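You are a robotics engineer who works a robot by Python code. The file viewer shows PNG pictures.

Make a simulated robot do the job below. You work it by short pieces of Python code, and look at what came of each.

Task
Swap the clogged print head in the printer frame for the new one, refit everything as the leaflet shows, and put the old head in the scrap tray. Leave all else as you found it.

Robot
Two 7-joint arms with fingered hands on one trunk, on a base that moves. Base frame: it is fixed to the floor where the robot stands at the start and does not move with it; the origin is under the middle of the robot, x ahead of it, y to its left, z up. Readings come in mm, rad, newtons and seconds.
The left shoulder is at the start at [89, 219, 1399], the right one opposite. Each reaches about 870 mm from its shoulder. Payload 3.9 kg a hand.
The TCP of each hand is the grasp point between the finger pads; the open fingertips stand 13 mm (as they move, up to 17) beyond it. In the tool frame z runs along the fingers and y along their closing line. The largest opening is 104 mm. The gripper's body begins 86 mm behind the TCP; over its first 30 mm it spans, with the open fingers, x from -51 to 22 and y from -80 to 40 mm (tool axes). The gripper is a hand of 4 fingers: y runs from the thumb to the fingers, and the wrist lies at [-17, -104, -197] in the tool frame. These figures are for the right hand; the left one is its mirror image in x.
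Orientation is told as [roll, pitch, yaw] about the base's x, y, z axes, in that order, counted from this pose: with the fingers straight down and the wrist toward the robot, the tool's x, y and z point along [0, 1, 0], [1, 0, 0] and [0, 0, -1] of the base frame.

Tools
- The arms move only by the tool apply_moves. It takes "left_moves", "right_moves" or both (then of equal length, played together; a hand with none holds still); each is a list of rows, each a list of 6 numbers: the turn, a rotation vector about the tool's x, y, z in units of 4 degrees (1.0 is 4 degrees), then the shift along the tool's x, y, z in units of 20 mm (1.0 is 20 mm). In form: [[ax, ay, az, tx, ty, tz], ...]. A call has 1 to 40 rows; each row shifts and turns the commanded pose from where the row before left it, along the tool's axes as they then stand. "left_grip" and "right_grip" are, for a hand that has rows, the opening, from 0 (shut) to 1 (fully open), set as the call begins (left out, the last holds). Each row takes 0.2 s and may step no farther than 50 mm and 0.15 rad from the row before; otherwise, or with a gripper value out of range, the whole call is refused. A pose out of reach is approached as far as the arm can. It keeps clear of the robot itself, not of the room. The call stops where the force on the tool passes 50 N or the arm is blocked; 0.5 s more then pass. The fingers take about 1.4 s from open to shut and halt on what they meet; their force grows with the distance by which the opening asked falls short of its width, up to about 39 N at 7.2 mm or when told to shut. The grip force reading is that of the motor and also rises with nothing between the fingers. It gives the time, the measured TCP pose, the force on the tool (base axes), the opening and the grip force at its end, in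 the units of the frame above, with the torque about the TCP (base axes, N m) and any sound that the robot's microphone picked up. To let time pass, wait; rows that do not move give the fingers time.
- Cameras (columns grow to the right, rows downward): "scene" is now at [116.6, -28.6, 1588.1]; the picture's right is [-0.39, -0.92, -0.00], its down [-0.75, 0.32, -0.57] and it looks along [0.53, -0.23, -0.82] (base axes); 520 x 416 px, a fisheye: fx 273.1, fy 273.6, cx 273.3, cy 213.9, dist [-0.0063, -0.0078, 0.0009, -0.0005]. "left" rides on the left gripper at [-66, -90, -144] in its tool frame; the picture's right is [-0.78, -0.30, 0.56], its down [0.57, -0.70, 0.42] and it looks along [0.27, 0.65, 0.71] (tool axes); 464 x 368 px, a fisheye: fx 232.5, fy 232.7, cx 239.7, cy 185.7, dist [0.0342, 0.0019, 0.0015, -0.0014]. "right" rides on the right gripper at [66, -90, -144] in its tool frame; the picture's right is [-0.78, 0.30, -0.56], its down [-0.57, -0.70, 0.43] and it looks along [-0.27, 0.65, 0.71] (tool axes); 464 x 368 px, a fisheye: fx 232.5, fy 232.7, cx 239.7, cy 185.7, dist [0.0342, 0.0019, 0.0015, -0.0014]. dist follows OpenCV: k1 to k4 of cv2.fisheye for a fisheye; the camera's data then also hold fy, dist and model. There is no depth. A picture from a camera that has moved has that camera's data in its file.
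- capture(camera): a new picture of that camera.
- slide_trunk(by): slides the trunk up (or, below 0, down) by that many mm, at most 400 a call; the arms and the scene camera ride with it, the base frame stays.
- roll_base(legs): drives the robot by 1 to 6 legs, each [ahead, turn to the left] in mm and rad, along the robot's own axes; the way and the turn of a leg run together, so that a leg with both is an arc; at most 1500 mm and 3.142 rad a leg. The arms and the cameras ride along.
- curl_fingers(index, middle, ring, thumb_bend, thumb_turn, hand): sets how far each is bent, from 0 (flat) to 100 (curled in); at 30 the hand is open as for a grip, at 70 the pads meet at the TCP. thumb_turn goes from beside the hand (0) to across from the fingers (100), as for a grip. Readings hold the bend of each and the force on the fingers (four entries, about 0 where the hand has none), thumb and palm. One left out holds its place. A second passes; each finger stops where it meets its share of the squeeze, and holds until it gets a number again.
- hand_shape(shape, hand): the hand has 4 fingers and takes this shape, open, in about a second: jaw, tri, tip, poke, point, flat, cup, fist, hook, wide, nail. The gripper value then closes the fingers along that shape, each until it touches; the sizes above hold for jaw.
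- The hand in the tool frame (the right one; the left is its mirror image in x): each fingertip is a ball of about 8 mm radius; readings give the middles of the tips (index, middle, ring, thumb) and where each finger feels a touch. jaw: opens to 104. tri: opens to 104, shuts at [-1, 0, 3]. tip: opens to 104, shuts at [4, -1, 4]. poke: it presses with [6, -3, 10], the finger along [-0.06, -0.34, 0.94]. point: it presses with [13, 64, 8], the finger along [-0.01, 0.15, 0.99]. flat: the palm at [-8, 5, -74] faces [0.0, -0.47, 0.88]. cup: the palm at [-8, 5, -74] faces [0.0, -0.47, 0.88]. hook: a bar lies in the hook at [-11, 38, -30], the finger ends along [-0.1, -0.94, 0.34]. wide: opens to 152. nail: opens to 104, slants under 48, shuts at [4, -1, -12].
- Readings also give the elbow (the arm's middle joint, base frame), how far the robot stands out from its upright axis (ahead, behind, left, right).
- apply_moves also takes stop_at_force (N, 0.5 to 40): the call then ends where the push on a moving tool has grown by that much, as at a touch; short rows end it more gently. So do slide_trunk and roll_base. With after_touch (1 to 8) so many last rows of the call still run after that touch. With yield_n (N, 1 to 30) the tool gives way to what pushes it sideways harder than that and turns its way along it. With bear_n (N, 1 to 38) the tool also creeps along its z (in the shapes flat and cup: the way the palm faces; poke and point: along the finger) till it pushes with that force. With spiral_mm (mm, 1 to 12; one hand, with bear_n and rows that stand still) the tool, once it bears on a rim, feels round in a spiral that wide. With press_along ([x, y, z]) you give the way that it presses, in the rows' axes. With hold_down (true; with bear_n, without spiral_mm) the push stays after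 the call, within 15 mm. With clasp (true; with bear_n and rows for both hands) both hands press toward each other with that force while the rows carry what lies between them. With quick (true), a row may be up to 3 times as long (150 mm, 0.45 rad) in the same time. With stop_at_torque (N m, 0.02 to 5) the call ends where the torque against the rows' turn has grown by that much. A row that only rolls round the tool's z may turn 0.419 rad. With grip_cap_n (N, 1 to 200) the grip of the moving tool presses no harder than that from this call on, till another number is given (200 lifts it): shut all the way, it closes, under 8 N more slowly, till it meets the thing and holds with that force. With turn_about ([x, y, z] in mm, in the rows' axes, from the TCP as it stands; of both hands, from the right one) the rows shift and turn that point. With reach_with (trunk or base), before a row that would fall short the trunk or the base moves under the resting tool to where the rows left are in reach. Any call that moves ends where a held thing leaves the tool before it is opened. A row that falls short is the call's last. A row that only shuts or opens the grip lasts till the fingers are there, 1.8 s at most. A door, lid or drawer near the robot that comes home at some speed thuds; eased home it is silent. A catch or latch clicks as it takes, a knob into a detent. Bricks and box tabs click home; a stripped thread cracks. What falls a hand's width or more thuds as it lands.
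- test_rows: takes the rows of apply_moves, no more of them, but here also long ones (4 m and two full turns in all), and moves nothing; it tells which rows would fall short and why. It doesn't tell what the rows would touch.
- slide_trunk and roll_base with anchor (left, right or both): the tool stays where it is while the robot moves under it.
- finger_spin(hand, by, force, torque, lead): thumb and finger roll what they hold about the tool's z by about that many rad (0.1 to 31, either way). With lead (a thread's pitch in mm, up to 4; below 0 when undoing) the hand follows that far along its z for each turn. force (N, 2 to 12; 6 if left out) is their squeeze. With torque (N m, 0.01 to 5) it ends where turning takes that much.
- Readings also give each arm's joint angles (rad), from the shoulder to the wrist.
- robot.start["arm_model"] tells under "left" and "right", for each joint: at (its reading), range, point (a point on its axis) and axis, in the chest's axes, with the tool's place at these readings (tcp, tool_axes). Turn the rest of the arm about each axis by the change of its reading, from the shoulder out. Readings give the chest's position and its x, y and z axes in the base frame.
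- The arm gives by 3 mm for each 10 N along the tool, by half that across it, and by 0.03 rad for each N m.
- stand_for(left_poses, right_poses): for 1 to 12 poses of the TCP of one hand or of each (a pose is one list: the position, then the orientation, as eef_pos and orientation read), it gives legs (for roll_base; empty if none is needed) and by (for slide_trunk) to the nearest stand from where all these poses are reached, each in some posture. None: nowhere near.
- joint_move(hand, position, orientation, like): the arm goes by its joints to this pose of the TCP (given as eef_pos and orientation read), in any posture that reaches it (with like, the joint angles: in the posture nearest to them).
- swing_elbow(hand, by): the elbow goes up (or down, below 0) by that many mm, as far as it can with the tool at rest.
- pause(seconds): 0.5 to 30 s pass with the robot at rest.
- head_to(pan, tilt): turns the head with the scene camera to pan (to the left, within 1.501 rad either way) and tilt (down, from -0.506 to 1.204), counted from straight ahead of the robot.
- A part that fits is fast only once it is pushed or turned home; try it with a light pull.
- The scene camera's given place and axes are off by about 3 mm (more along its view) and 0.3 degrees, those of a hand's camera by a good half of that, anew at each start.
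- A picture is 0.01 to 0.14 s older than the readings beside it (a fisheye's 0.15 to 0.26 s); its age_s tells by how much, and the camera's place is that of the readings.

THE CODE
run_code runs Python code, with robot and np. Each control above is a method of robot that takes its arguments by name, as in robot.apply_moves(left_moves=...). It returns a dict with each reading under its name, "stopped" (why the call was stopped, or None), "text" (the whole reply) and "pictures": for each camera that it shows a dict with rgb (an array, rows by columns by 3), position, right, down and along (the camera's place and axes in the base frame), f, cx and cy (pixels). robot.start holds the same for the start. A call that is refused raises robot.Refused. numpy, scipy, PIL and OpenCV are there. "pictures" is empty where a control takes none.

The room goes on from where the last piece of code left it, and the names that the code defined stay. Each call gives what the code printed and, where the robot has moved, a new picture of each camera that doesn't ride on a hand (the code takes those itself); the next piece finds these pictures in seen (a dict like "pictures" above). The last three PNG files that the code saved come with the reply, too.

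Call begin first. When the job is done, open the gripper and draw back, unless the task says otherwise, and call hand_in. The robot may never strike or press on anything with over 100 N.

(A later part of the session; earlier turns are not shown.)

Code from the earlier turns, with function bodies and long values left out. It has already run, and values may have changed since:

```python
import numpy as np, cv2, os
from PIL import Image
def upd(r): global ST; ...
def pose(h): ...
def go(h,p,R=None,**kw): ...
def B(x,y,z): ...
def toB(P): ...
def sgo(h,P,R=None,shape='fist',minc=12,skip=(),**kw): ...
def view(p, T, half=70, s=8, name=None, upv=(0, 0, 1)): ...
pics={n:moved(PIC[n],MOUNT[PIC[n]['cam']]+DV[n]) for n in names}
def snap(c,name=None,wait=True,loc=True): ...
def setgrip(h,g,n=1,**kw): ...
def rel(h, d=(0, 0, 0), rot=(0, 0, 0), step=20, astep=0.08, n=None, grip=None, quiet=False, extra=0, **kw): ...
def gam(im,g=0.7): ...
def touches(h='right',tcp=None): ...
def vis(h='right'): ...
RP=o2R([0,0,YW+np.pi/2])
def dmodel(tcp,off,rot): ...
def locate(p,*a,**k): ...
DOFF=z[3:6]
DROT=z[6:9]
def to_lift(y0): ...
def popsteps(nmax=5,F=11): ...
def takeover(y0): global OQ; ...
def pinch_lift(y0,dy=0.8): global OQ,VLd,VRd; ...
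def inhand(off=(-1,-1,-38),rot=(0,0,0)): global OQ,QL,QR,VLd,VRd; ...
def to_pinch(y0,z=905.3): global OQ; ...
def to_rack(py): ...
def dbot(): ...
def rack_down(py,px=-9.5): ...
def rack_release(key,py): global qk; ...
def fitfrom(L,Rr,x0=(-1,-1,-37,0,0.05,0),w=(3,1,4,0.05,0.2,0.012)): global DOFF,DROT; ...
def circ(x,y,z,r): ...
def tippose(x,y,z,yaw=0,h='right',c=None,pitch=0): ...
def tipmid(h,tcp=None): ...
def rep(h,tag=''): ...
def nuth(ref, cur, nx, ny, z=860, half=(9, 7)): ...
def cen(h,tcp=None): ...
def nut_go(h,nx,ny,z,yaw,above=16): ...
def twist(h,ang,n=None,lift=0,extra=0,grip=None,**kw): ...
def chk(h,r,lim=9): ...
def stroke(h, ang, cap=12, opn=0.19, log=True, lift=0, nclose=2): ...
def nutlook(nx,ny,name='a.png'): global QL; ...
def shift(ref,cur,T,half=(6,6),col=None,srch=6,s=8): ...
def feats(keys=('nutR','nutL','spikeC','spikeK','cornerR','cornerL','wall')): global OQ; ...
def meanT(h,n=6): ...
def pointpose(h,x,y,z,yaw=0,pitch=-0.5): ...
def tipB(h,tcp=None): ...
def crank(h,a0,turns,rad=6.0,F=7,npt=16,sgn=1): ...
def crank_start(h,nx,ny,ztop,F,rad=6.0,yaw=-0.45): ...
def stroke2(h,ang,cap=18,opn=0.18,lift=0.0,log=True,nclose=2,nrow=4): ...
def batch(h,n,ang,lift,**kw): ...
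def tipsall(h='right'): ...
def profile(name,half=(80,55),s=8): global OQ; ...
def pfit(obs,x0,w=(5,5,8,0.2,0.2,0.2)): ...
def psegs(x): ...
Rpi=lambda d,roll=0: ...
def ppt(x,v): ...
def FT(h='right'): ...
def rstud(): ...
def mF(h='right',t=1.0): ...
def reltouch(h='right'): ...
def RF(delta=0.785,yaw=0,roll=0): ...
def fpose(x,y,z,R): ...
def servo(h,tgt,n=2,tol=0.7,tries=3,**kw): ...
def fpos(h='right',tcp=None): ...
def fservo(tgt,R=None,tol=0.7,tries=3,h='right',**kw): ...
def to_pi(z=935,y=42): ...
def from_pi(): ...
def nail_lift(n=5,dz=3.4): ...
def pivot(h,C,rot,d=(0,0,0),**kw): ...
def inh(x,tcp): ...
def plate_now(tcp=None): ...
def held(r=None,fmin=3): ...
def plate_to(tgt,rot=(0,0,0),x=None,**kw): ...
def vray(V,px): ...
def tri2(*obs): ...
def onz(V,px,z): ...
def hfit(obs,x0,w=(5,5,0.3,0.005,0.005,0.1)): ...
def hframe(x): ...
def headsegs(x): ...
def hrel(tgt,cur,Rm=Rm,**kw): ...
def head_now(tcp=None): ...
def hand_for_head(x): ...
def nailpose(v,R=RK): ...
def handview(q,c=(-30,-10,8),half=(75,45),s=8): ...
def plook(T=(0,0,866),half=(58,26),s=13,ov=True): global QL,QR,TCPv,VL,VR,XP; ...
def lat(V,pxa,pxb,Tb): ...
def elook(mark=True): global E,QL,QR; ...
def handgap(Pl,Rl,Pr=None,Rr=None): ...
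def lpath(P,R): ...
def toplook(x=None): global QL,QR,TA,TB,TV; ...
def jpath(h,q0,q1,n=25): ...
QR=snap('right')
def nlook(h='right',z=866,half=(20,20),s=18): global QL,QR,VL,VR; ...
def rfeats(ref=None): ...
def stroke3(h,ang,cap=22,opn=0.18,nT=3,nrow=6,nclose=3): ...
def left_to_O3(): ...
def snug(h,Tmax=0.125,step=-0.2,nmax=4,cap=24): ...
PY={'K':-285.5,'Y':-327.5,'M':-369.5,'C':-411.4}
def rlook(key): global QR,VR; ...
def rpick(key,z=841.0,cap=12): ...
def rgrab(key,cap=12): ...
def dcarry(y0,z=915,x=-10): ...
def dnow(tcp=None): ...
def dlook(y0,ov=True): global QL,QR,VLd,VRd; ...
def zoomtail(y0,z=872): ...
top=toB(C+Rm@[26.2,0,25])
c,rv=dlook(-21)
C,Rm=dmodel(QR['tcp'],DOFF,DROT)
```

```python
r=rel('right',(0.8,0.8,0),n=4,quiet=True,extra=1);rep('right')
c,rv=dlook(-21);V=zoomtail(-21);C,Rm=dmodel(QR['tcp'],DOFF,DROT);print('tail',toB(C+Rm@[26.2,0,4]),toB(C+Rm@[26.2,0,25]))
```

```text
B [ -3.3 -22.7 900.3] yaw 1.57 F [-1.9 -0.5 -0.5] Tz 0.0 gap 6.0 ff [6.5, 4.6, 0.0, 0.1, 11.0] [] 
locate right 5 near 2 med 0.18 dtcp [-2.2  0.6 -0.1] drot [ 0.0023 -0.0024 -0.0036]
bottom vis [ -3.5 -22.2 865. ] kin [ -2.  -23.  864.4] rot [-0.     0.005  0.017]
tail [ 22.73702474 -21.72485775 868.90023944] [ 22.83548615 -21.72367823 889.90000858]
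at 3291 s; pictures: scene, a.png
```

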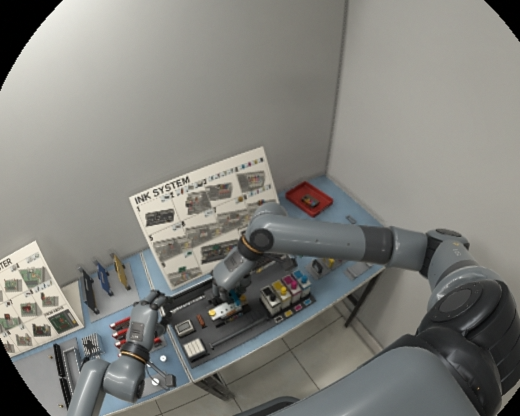

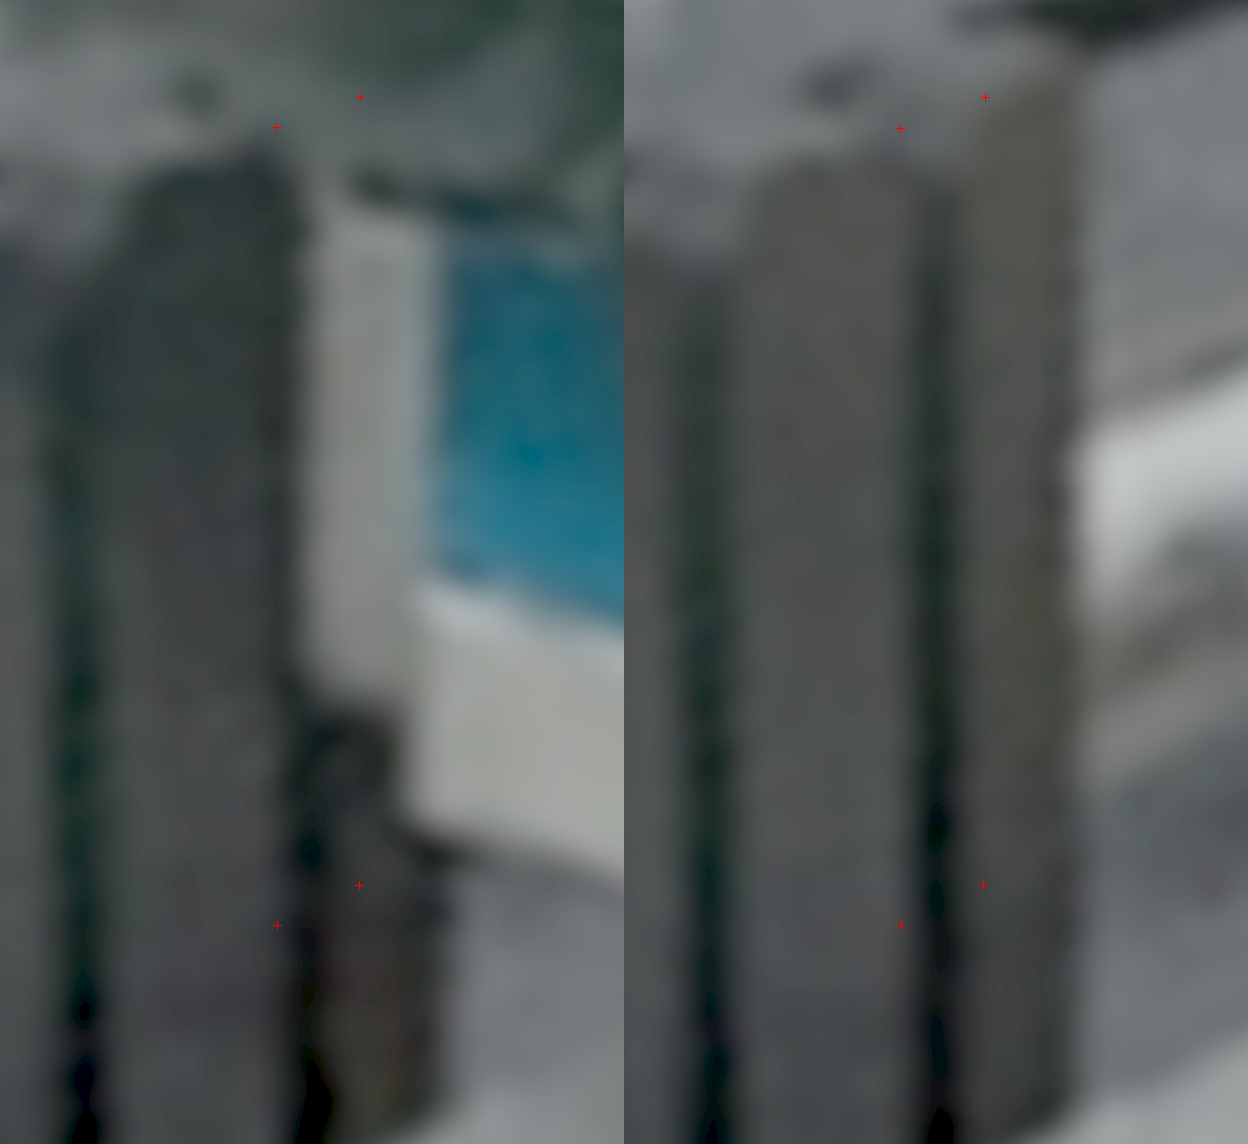

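```python
r=rel('right',(-2.5,0,0),n=3,quiet=True);held(r)
r=rel('right',(0,0,25),n=6,quiet=True,stop_at_force=4);held(r)
r=rel('right',(5,0.3,0),n=3,quiet=True,extra=1,stop_at_force=3);rep('right')
inhand(off=DOFF,rot=DROT)
```

```text
B [ -0.3 -22.1 925.9] yaw 1.58 F [-0.3 -0.4 -0.1] Tz 0.0 gap 6.0 ff [6.1, 5.1, 0.0, 0.1, 11.3] [] 
locate left 43 near 1 med 0.08 dtcp [-0.7 -2.2  0.6] drot [0.0021 0.0009 0.0008]
locate right 7 near 2 med 0.12 dtcp [-3.7  0.  -0.4] drot [ 0.0025 -0.0017 -0.0027]
at 3295 s; pictures: scene, a.png, b.png
```

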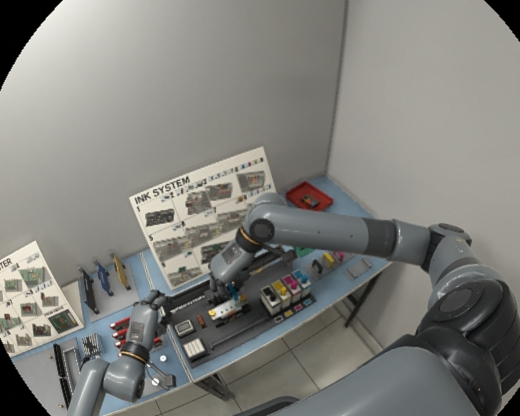

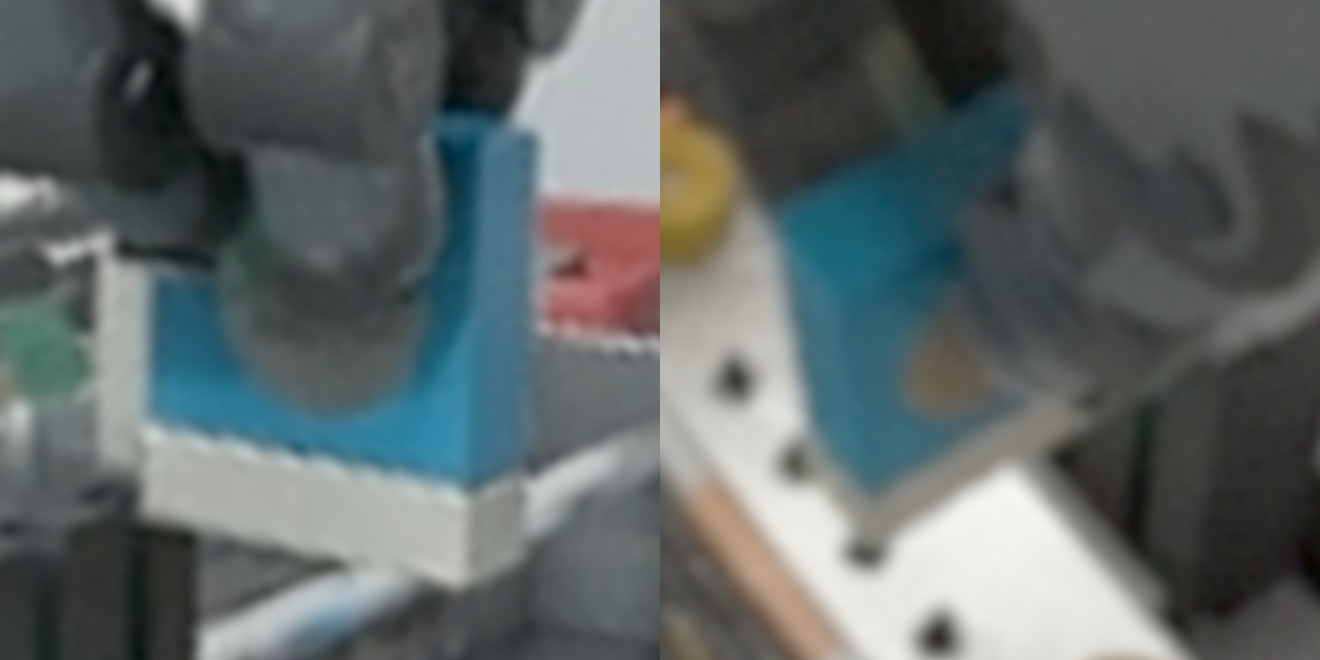

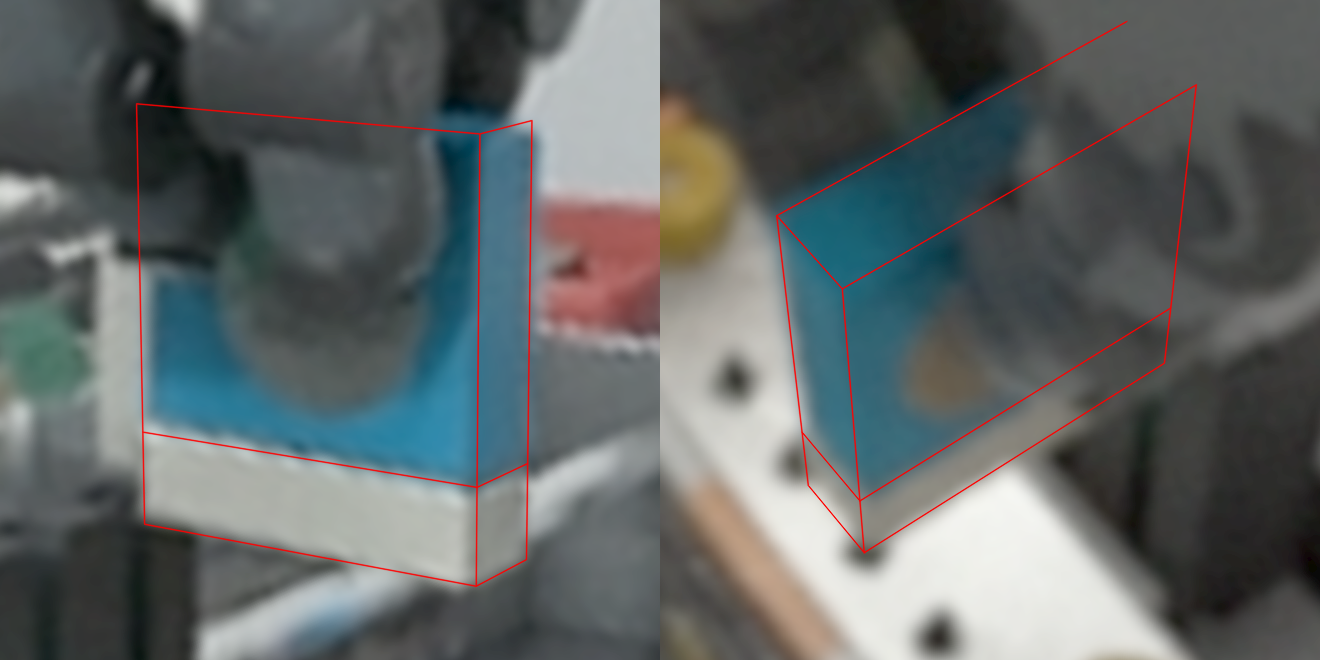

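```python
fitfrom({'oFL':(468,587),'oFR':(525,557),'bFL':(470,490),'bFR':(528,468),'bBL':(146,425),'tFR':(538,130),'tFL':(482,140),'oBL':(141,520)},{'tFL':(115,215),'tFR':(185,290),'bFR':(212,497)},x0=(1,-0.8,-36,0,0,0),w=(3,1,4,0.05,0.1,0.02))
def tail(z=4):
    C,Rm=dmodel(QR['tcp'],DOFF,DROT);return toB(C+Rm@[26.2,0,z])
c,rv=dnow();t=tail();print(c.round(1),rv.round(3),t.round(1))
r=pivot('right',t,-rv*[1,1,0.5],(25.6-t[0],-21.6-t[1],892-t[2]),n=3,extra=1);rep('right')
c,rv=dlook(-21);print('tail',tail().round(1));V=zoomtail(-21,z=890)
```

```text
dims [ 4.81  8.96 39.79]
[[  1.234  -2.361 -35.757  -0.048   0.008   0.   ]]
res [ 0.1  0.  -0.2  0.2  0.1 -0.1 -0.3 -0.3 -0.5  0.1 -0.3 -0.5 -0.3 -0.1  0.  -0.2  0.1  0.3 -0.2  0.5 -0.6  0.5]
[  0.4 -22.5 890. ] [-0.002 -0.013  0.003] [ 26.6 -22.4 894.4]
 B [ -1.1 -21.2 923.6] yaw 1.57 F [ 0.5 -0.1 -0.5] Tz -0.01 gap 6.0 ff [6.1, 5.1, 0.0, 0.0, 11.3] [] 
locate right 8 near 2 med 0.18 dtcp [-2.4  0.8 -0.9] drot [ 0.0015 -0.003  -0.0024]
bottom vis [  0.1 -21.7 888.2] kin [  0.5 -21.6 887.8] rot [ 0.003 -0.006  0.003]
tail [ 26.3 -21.6 892.3]
at 3297 s; pictures: scene, a.png
```

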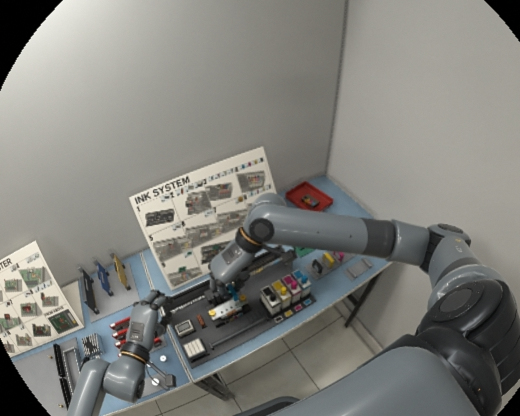

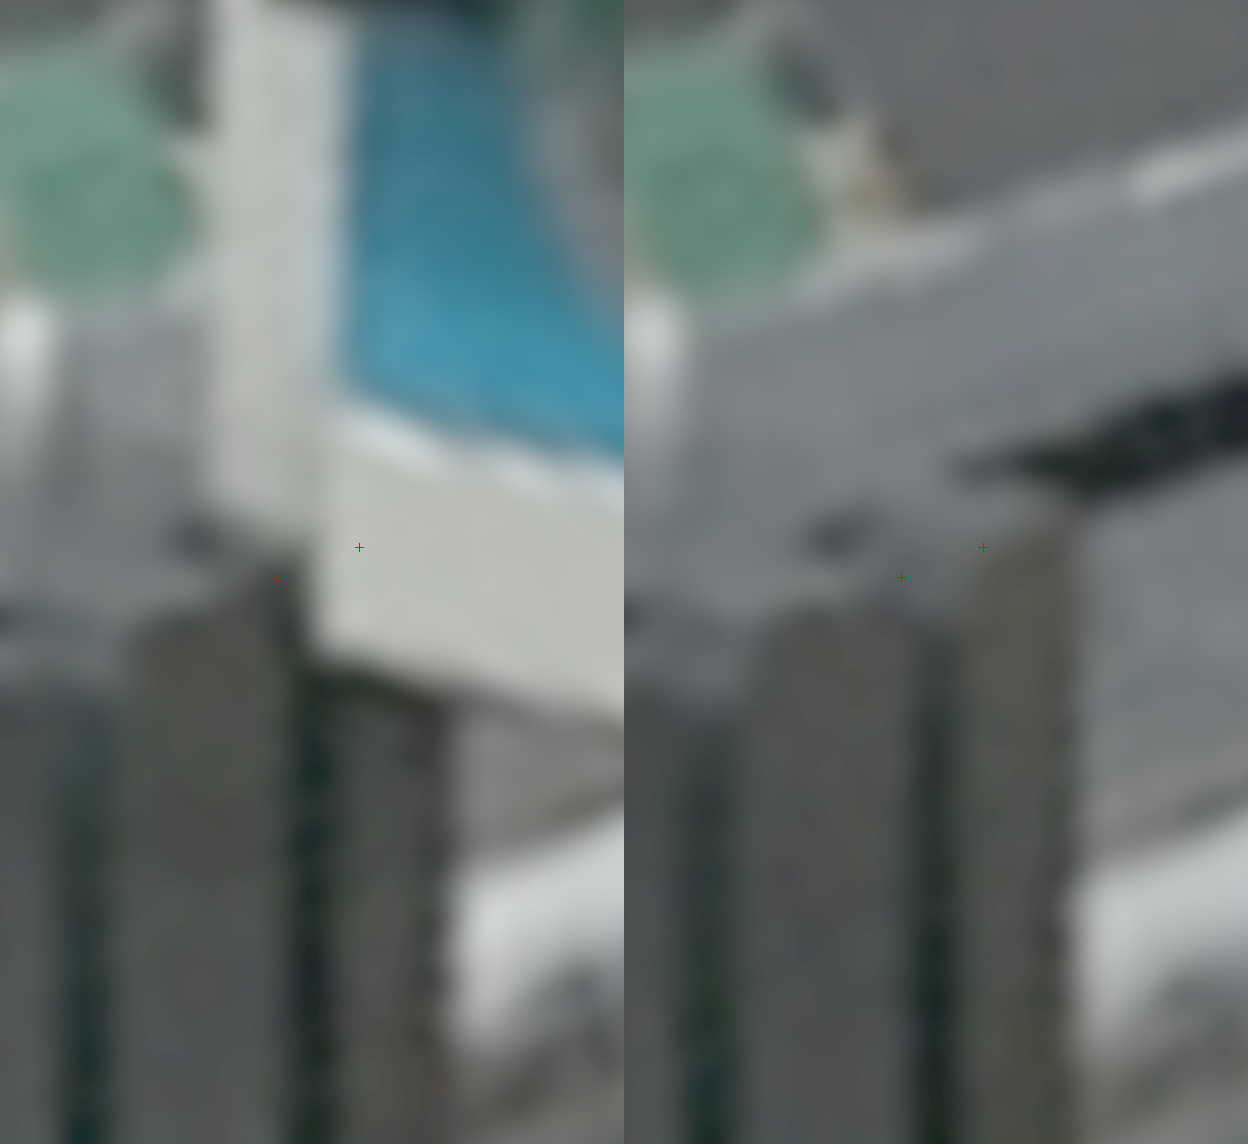

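```python
r=rel('right',(-0.4,0,-8),n=10,stop_at_force=2.2,quiet=True,extra=1);rep('right')
c,rv=dlook(-21);A=np.array(Image.open('a.png'));Image.fromarray(A).save('b.png');print('tail',tail().round(1));V=zoomtail(-21,z=885)
```

```text
B [  0.9 -22.  915.5] yaw 1.57 F [-0.2  0.6 -0.9] Tz -0.02 gap 6.0 ff [6.1, 5.2, 0.0, 0.0, 11.2] [] 
locate right 8 near 2 med 0.18 dtcp [-2.5  0.1  0.5] drot [ 0.0028 -0.0051 -0.0034]
bottom vis [ -0.2 -21.2 879.9] kin [  2.4 -22.5 879.7] rot [ 0.004 -0.006  0.003]
tail [ 26.  -21.1 884.1]
at 3299 s; pictures: scene, b.png, a.png
```

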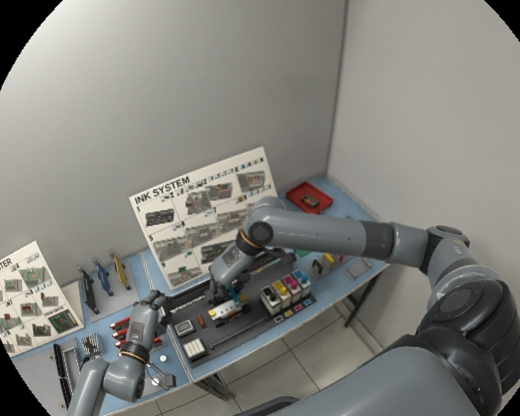

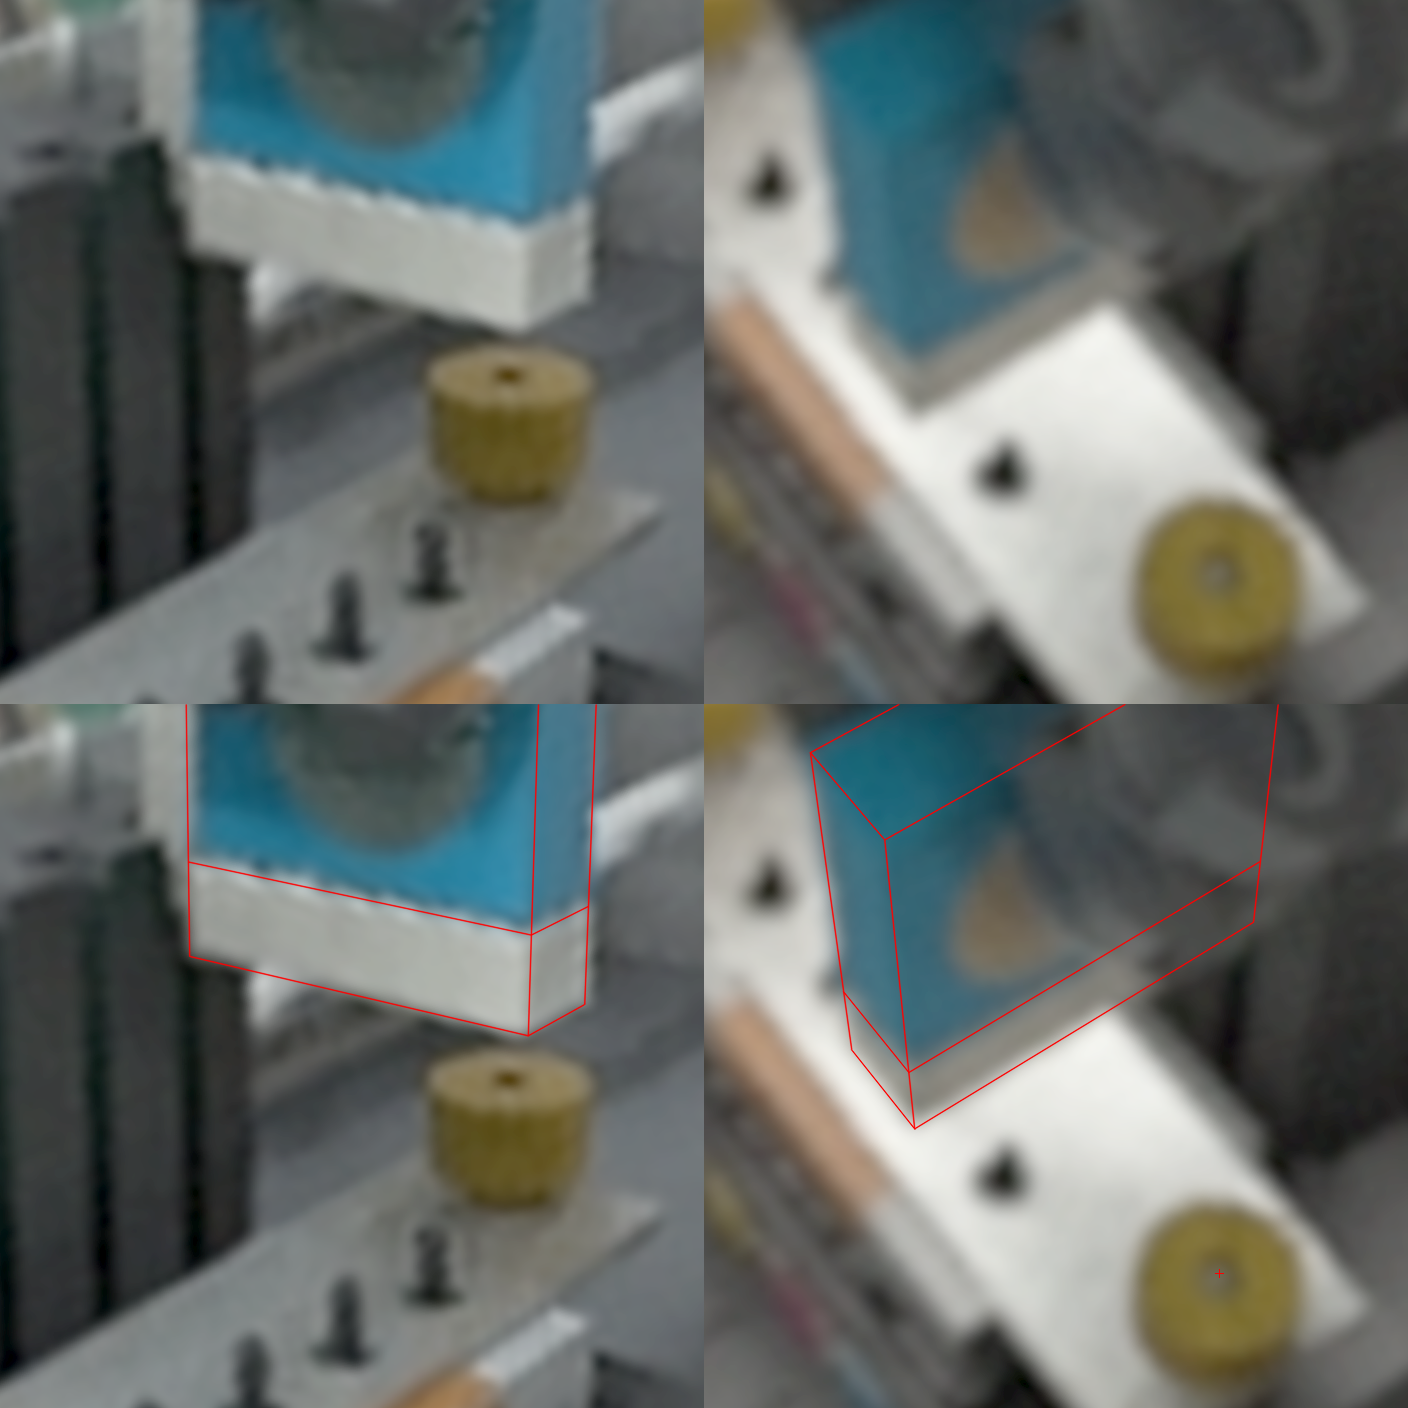

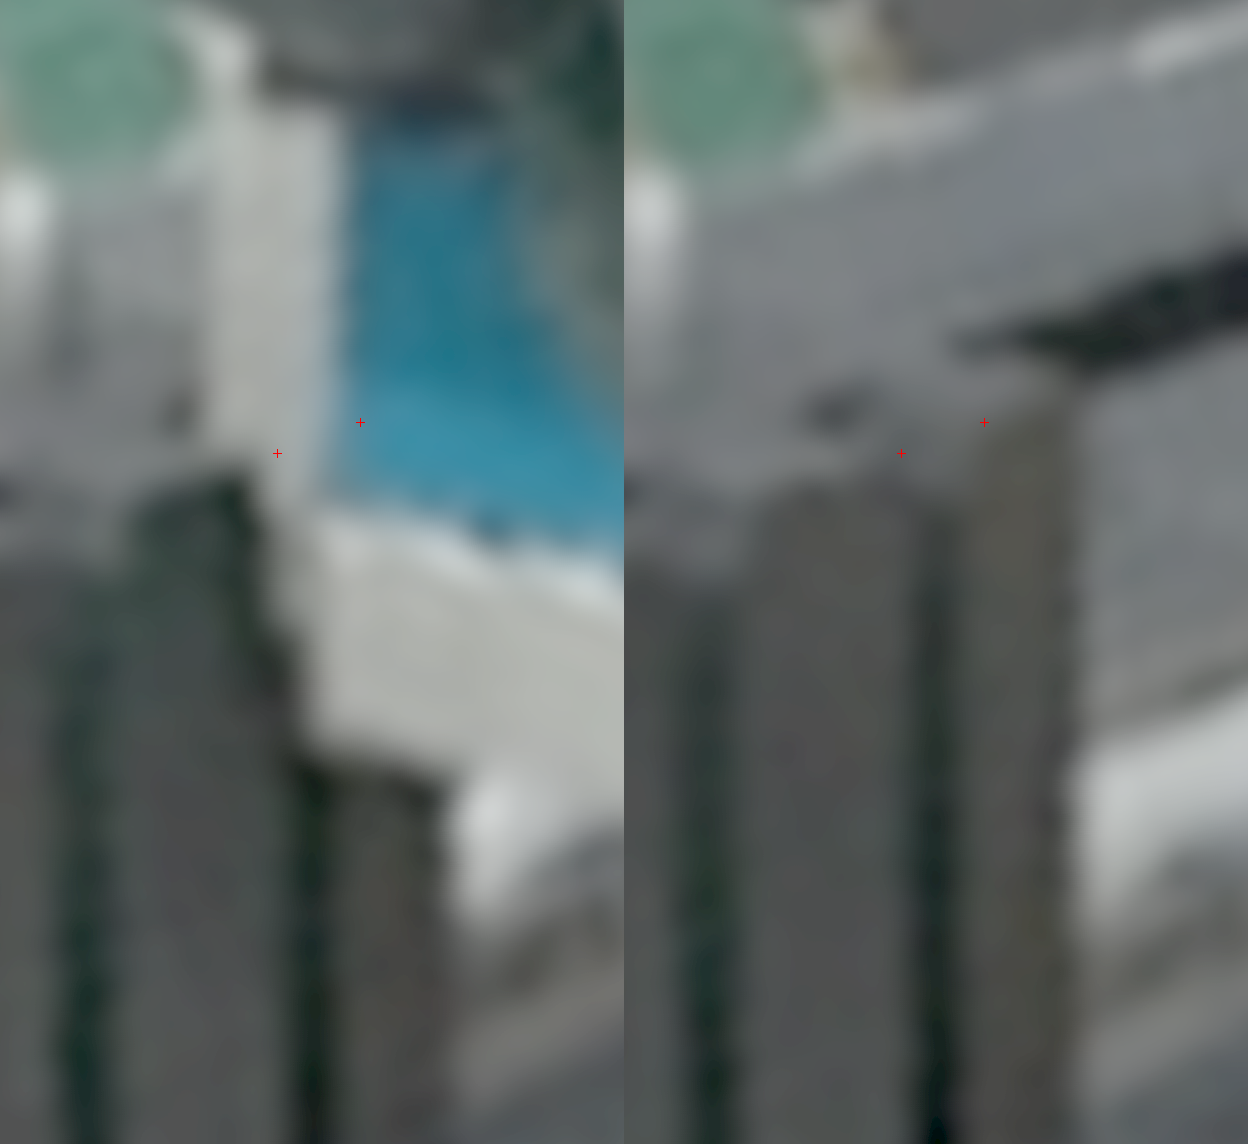

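```python
r=rel('right',(0.8,0,-21),n=16,stop_at_force=2.5,quiet=True,extra=1);rep('right')
c,rv=dlook(-21);print('tail',tail().round(1))
```

```text
B [ -0.1 -21.8 893.7] yaw 1.57 F [-1.4  0.1 -0.2] Tz 0.0 gap 6.6 ff [7.2, 5.2, 0.0, 0.0, 12.1] [] 
locate right 5 near 2 med 0.15 dtcp [-3.4  1.3 -0.5] drot [ 0.0027 -0.0048 -0.0029]
bottom vis [  0.4 -21.5 859.2] kin [  1.5 -22.2 857.9] rot [ 0.003 -0.007  0.002]
tail [ 26.6 -21.5 863.4]
at 3304 s; pictures: scene, a.png
```

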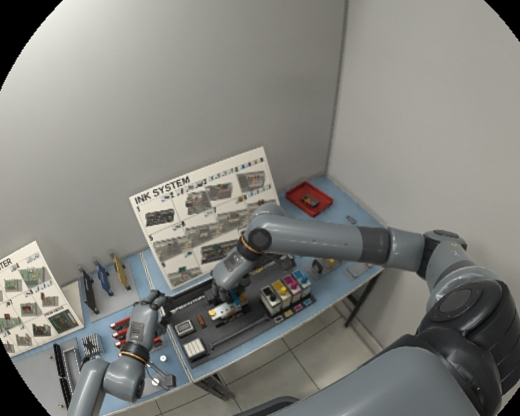

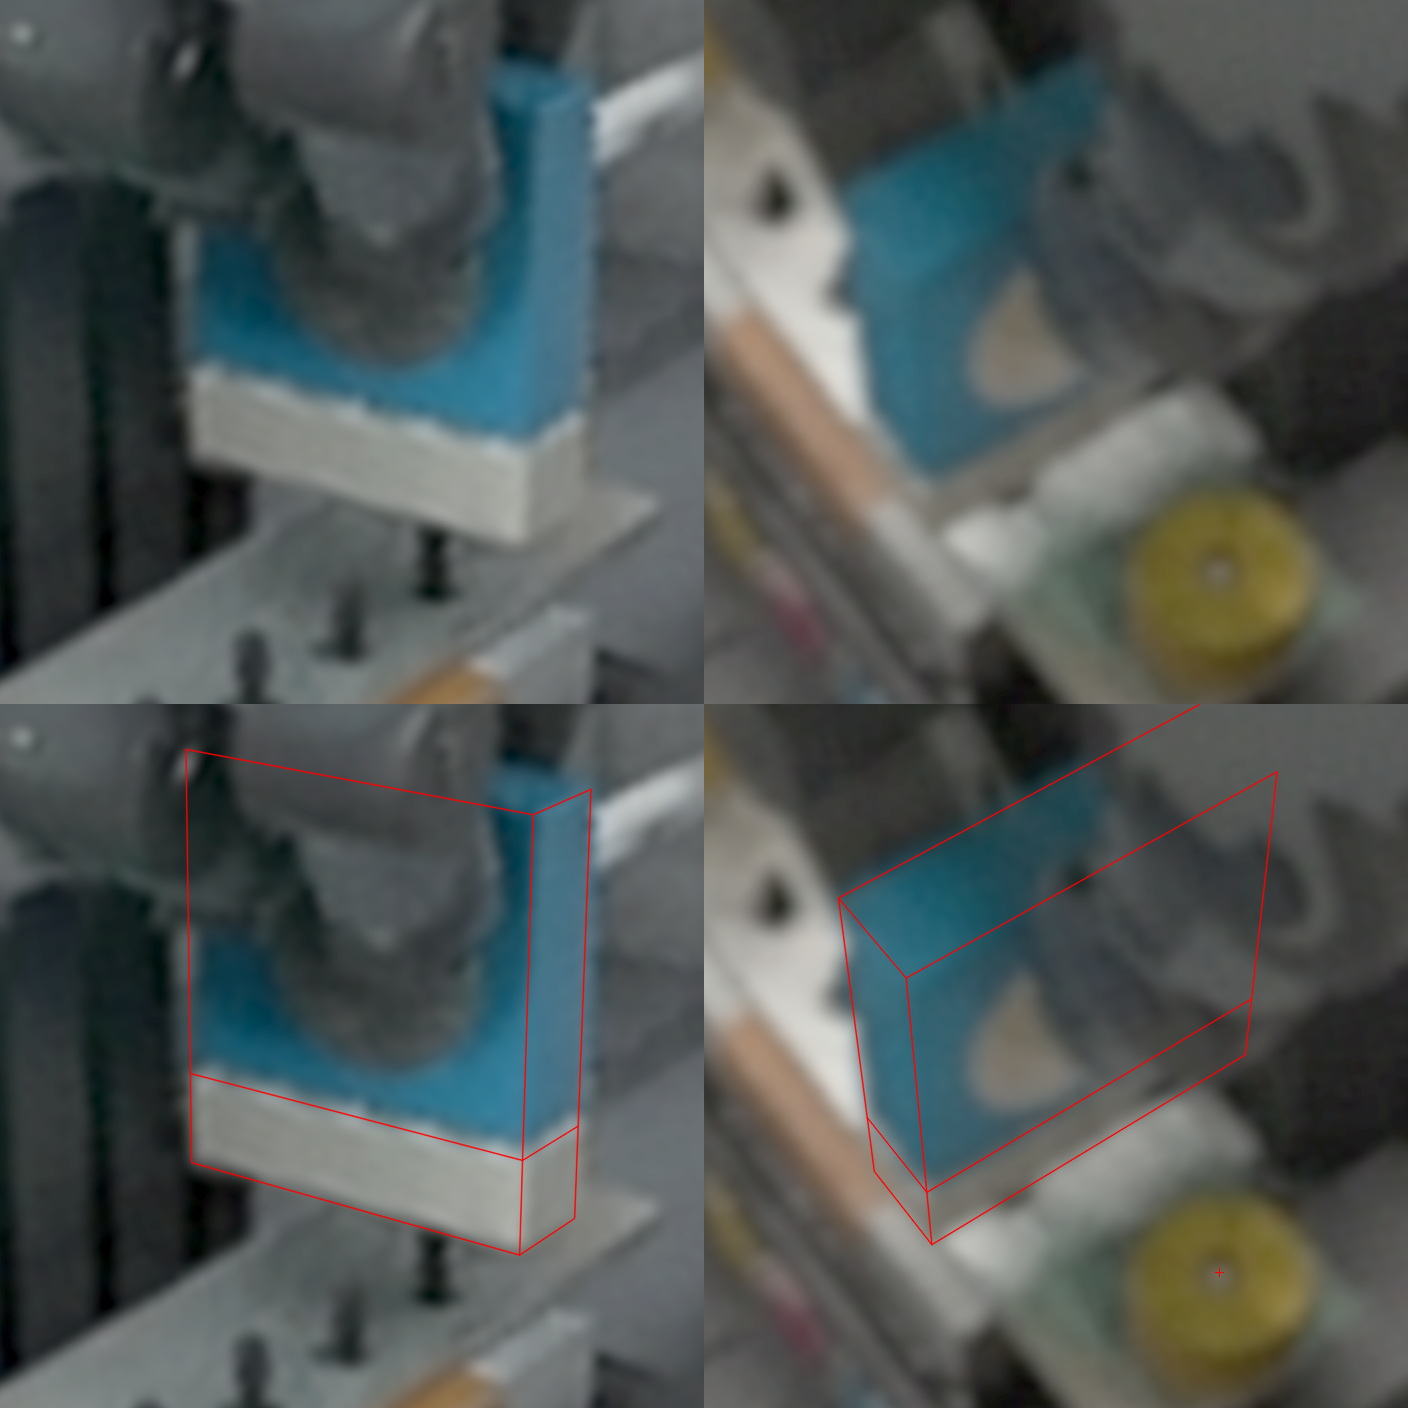

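```python
r=rel('right',(-0.2,0,-11),n=14,stop_at_force=2.5,quiet=True,extra=1);rep('right')
c,rv=dlook(-21)
```

```text
B [  1.5 -20.7 885.1] yaw 1.57 F [ 2.1 -0.8  2. ] Tz -0.01 gap 6.7 ff [7.4, 5.1, 0.1, 0.0, 12.9] ['heard: snap'] stopped in row 15 (right hand): the force on the tool changed by as much as was asked; the commanded pose now lies on the row's line, as far along as the tool got
locate right 4 near 2 med 0.11 dtcp [-2.5  0.6 -1.2] drot [ 0.003  -0.0048 -0.0023]
bottom vis [  1.2 -20.6 850.3] kin [  3.1 -21.3 849.3] rot [ 0.003 -0.009  0.003]
at 3308 s; pictures: scene, a.png
```

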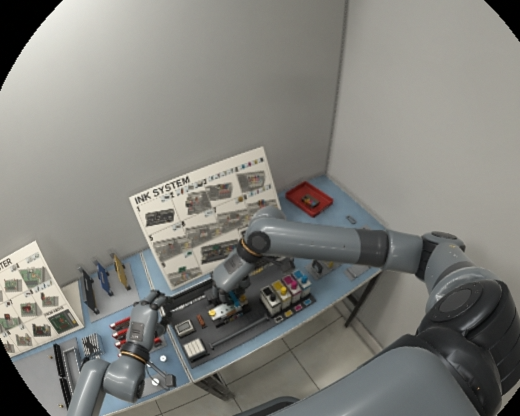

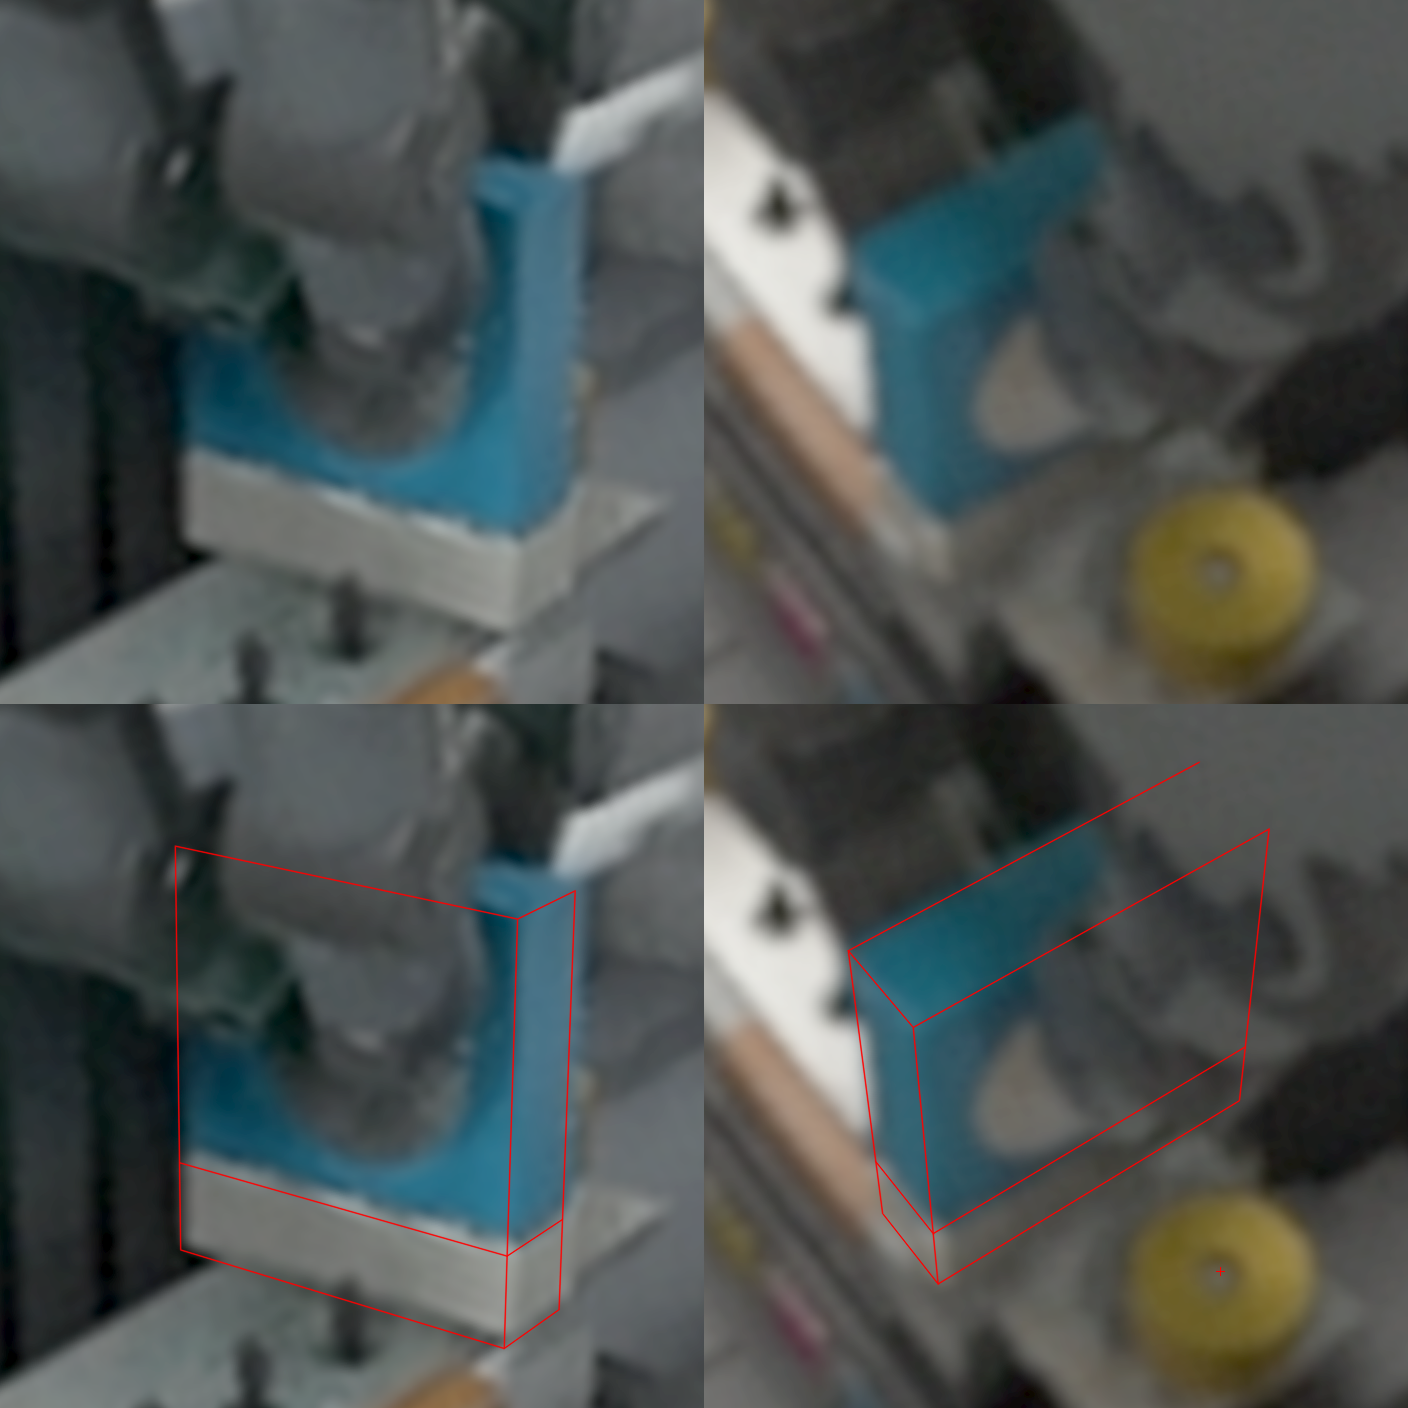

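```python
r=upd(robot.apply_moves(right_moves=[[0]*6]*4,bear_n=4));rep('right')
r=rel('right',(0.3,0,0.8),n=2,quiet=True);rep('right')
r=setgrip('right',0.168,n=3);rep('right')
r=rel('right',(0,0,25),n=6,quiet=True,stop_at_force=3);rep('right')
r=rel('right',(0,0,40),n=3,quiet=True)
OQ=snap('left');pics['C_in']=OQ
V=view(OQ,B(3,-10,870),(45,36),9);Image.fromarray(gam(V['im'],0.7)).save('b.png')
def to_rack2(key):
    py=PY[key]
    go('right',B(-2,toB(pose('right')[0])[1],975),RP,quiet=True,step=20)
    sgo('right',B(-9,py,975),RP,quiet=True,step=25)
    sgo('right',B(-9,py-1,880),RP,quiet=True,step=18);rlook(key)
to_rack2('M')
```

```text
B [  1.6 -20.6 885. ] yaw 1.57 F [ 1.5 -0.9  3.4] Tz 0.02 gap 6.3 ff [7.1, 4.6, 0.0, 0.0, 13.1] [] 
 B [  1.5 -20.8 885.1] yaw 1.58 F [2.1 0.5 2.4] Tz -0.02 gap 6.3 ff [7.5, 5.0, 0.0, 0.0, 12.0] [] 
 B [  0.5 -22.7 885.1] yaw 1.58 F [ 0.5 -0.   0.1] Tz 0.01 gap 15.9 ff [0.1, 0.1, 0.0, 0.0, 0.0] [] 
 B [  0.1 -20.5 909.8] yaw 1.58 F [ 0.2 -0.2  0.8] Tz -0.01 gap 16.3 ff [0.1, 0.0, 0.0, 0.0, 0.0] [] 
locate left 48 near 1 med 0.08 dtcp [-0.6 -2.2  0.6] drot [0.0021 0.0011 0.0006]
locate right 30 near 2 med 0.18 dtcp [-1.7  1.  -0.4] drot [-0.0001 -0.0011 -0.0069]
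vis [  -8.2 -367.9  880.1] kin [  -6.1 -370.   879.6]
at 3320 s; pictures: scene, b.png, a.png
```

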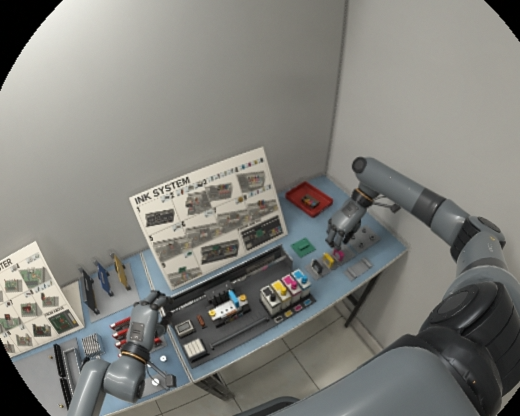

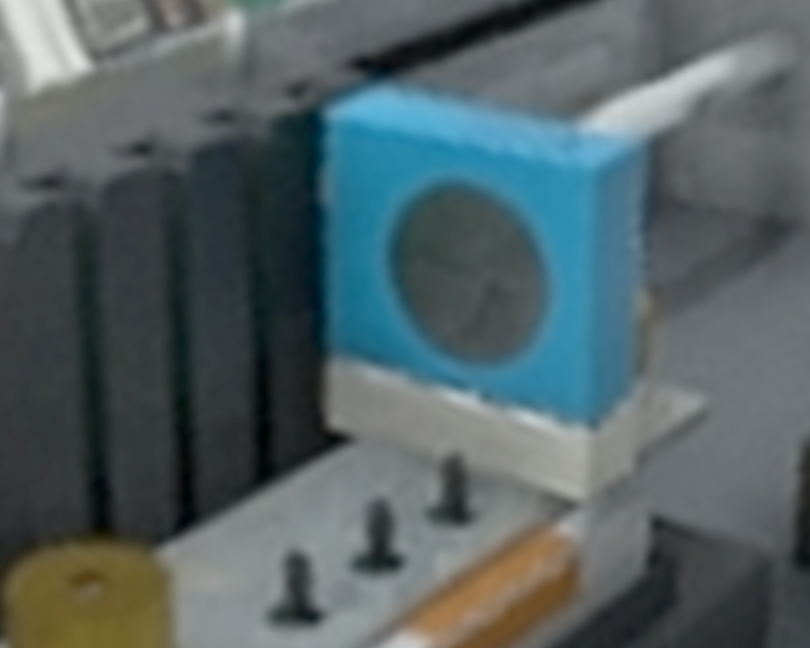

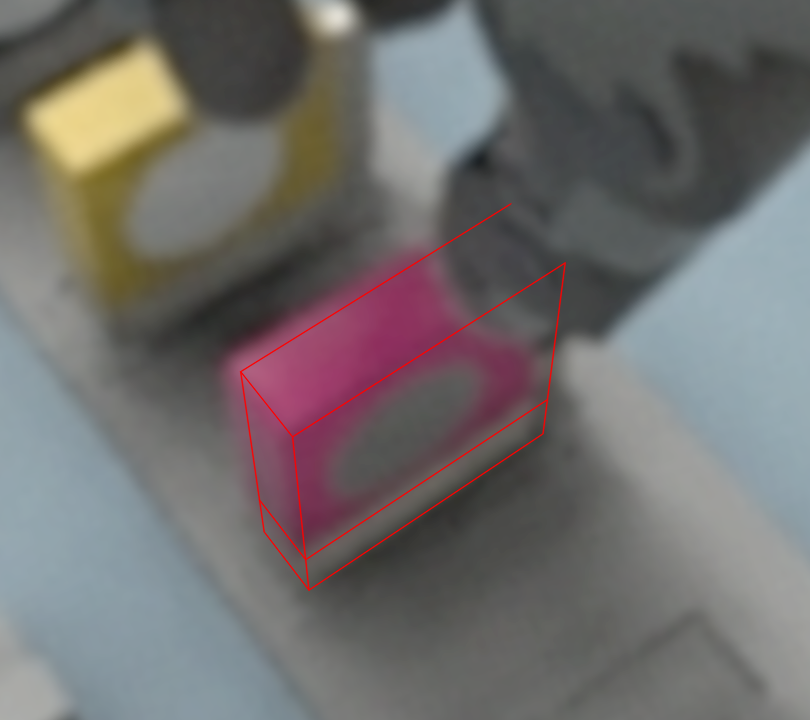

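```python
def rpick(key,z=843.2,cap=12,dy=0,dx=0):
    py=PY[key]+dy;px=-10.4+dx;p=toB(QR['tcp'][0])
    r=rel('right',(px-p[0],py+0.8-p[1],861-p[2]),n=5,quiet=True,stop_at_force=3)
    p=toB(vis()[0]);print(p.round(1))
    r=rel('right',(0.8*(px-p[0]),0.8*(py+0.8-p[1]),z-p[2]),n=8,quiet=True,stop_at_force=3,extra=1);rep('right')
    p=toB(vis()[0]);print(p.round(1))
    if r['stopped']: print(touches());raise RuntimeError('stop')
    if abs(p[2]-z)>0.8:
        r=rel('right',(0,0,0.8*(z-p[2])),n=2,quiet=True,extra=1);print(toB(vis()[0]).round(1))
    rgrab(key,cap)
rpick('M',dy=1.5)
```

```text
[ -10.9 -368.4  862.3]
 B [  -8.6 -368.4  845.3] yaw 1.57 F [-0.2 -0.5 -0.4] Tz 0.02 gap 16.4 ff [0.1, 0.6, 0.0, 0.0, 0.1] [] stopped in row 9 (right hand): the force on the tool changed by as much as was asked; the commanded pose now lies on the row's line, as far along as the tool got
[  -9.9 -366.9  846.1]
[None, [1.1, -334.4, 842.9], None, None]
Traceback (most recent call last):
  File "code422", line 11, in <module>
    rpick('M',dy=1.5)
    ~~~~~^^^^^^^^^^^^
  File "code422", line 7, in rpick
    if r['stopped']: print(touches());raise RuntimeError('stop')
                                      ^^^^^^^^^^^^^^^^^^^^^^^^^^
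RuntimeError: stop
at 3325 s; pictures: scene
```

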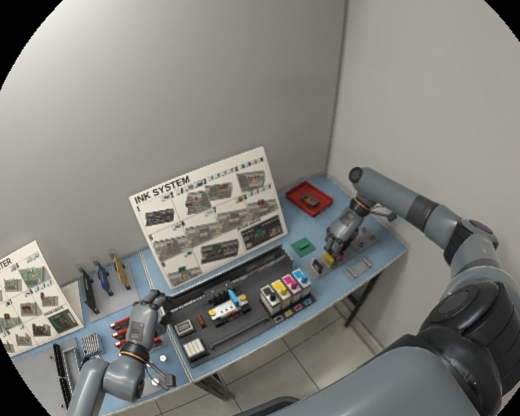

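```python
r=rel('right',(0,-1.8,0),n=2,quiet=True)
r=rel('right',(0,0,-2.9),n=4,quiet=True,stop_at_force=3,extra=1);rep('right');print(toB(vis()[0]).round(1))
rgrab('M')
```

```text
B [ -10.2 -369.8  843.3] yaw 1.57 F [-0.6 -0.4  0.3] Tz 0.01 gap 16.3 ff [0.1, 0.1, 0.0, 0.0, 0.0] [] 
[  -9.9 -368.8  843.3]
 B [ -10.1 -369.5  843.4] yaw 1.57 F [ 0.2 -0.3  0.5] Tz -0.01 gap 5.4 ff [6.9, 4.5, 0.0, 0.1, 11.6] [] 
[[8.1, 10.4, 4.1], [-11.3, 10.6, 3.0], [-30.1, -5.7, -62.8], [-0.3, -12.5, 2.8]] [[7.8, 4.3, 3.7], [-11.2, 4.5, 3.2], None, [-0.7, -5.9, 3.7]]
 B [  -9.  -370.1  856.7] yaw 1.57 F [-0.2  0.1  0. ] Tz 0.0 gap 5.4 ff [6.9, 4.6, 0.1, 0.1, 11.6] [] 
 B [  -8.9 -369.7  876. ] yaw 1.57 F [ 0.5 -0.2 -0.5] Tz 0.02 gap 5.0 ff [6.8, 5.3, 0.1, 0.0, 12.0] [] 
[[8.1, 10.4, 4.1], [-11.1, 11.6, 3.7], [-29.7, -5.3, -64.3], [-1.5, -12.0, 3.4]]
locate right 29 near 2 med 0.2 dtcp [-2.1  1.6  0.5] drot [ 0.0001 -0.0026 -0.0074]
vis [ -10.4 -367.5  876.5] kin [  -8.7 -369.9  875.8]
at 3333 s; pictures: scene, a.png
```

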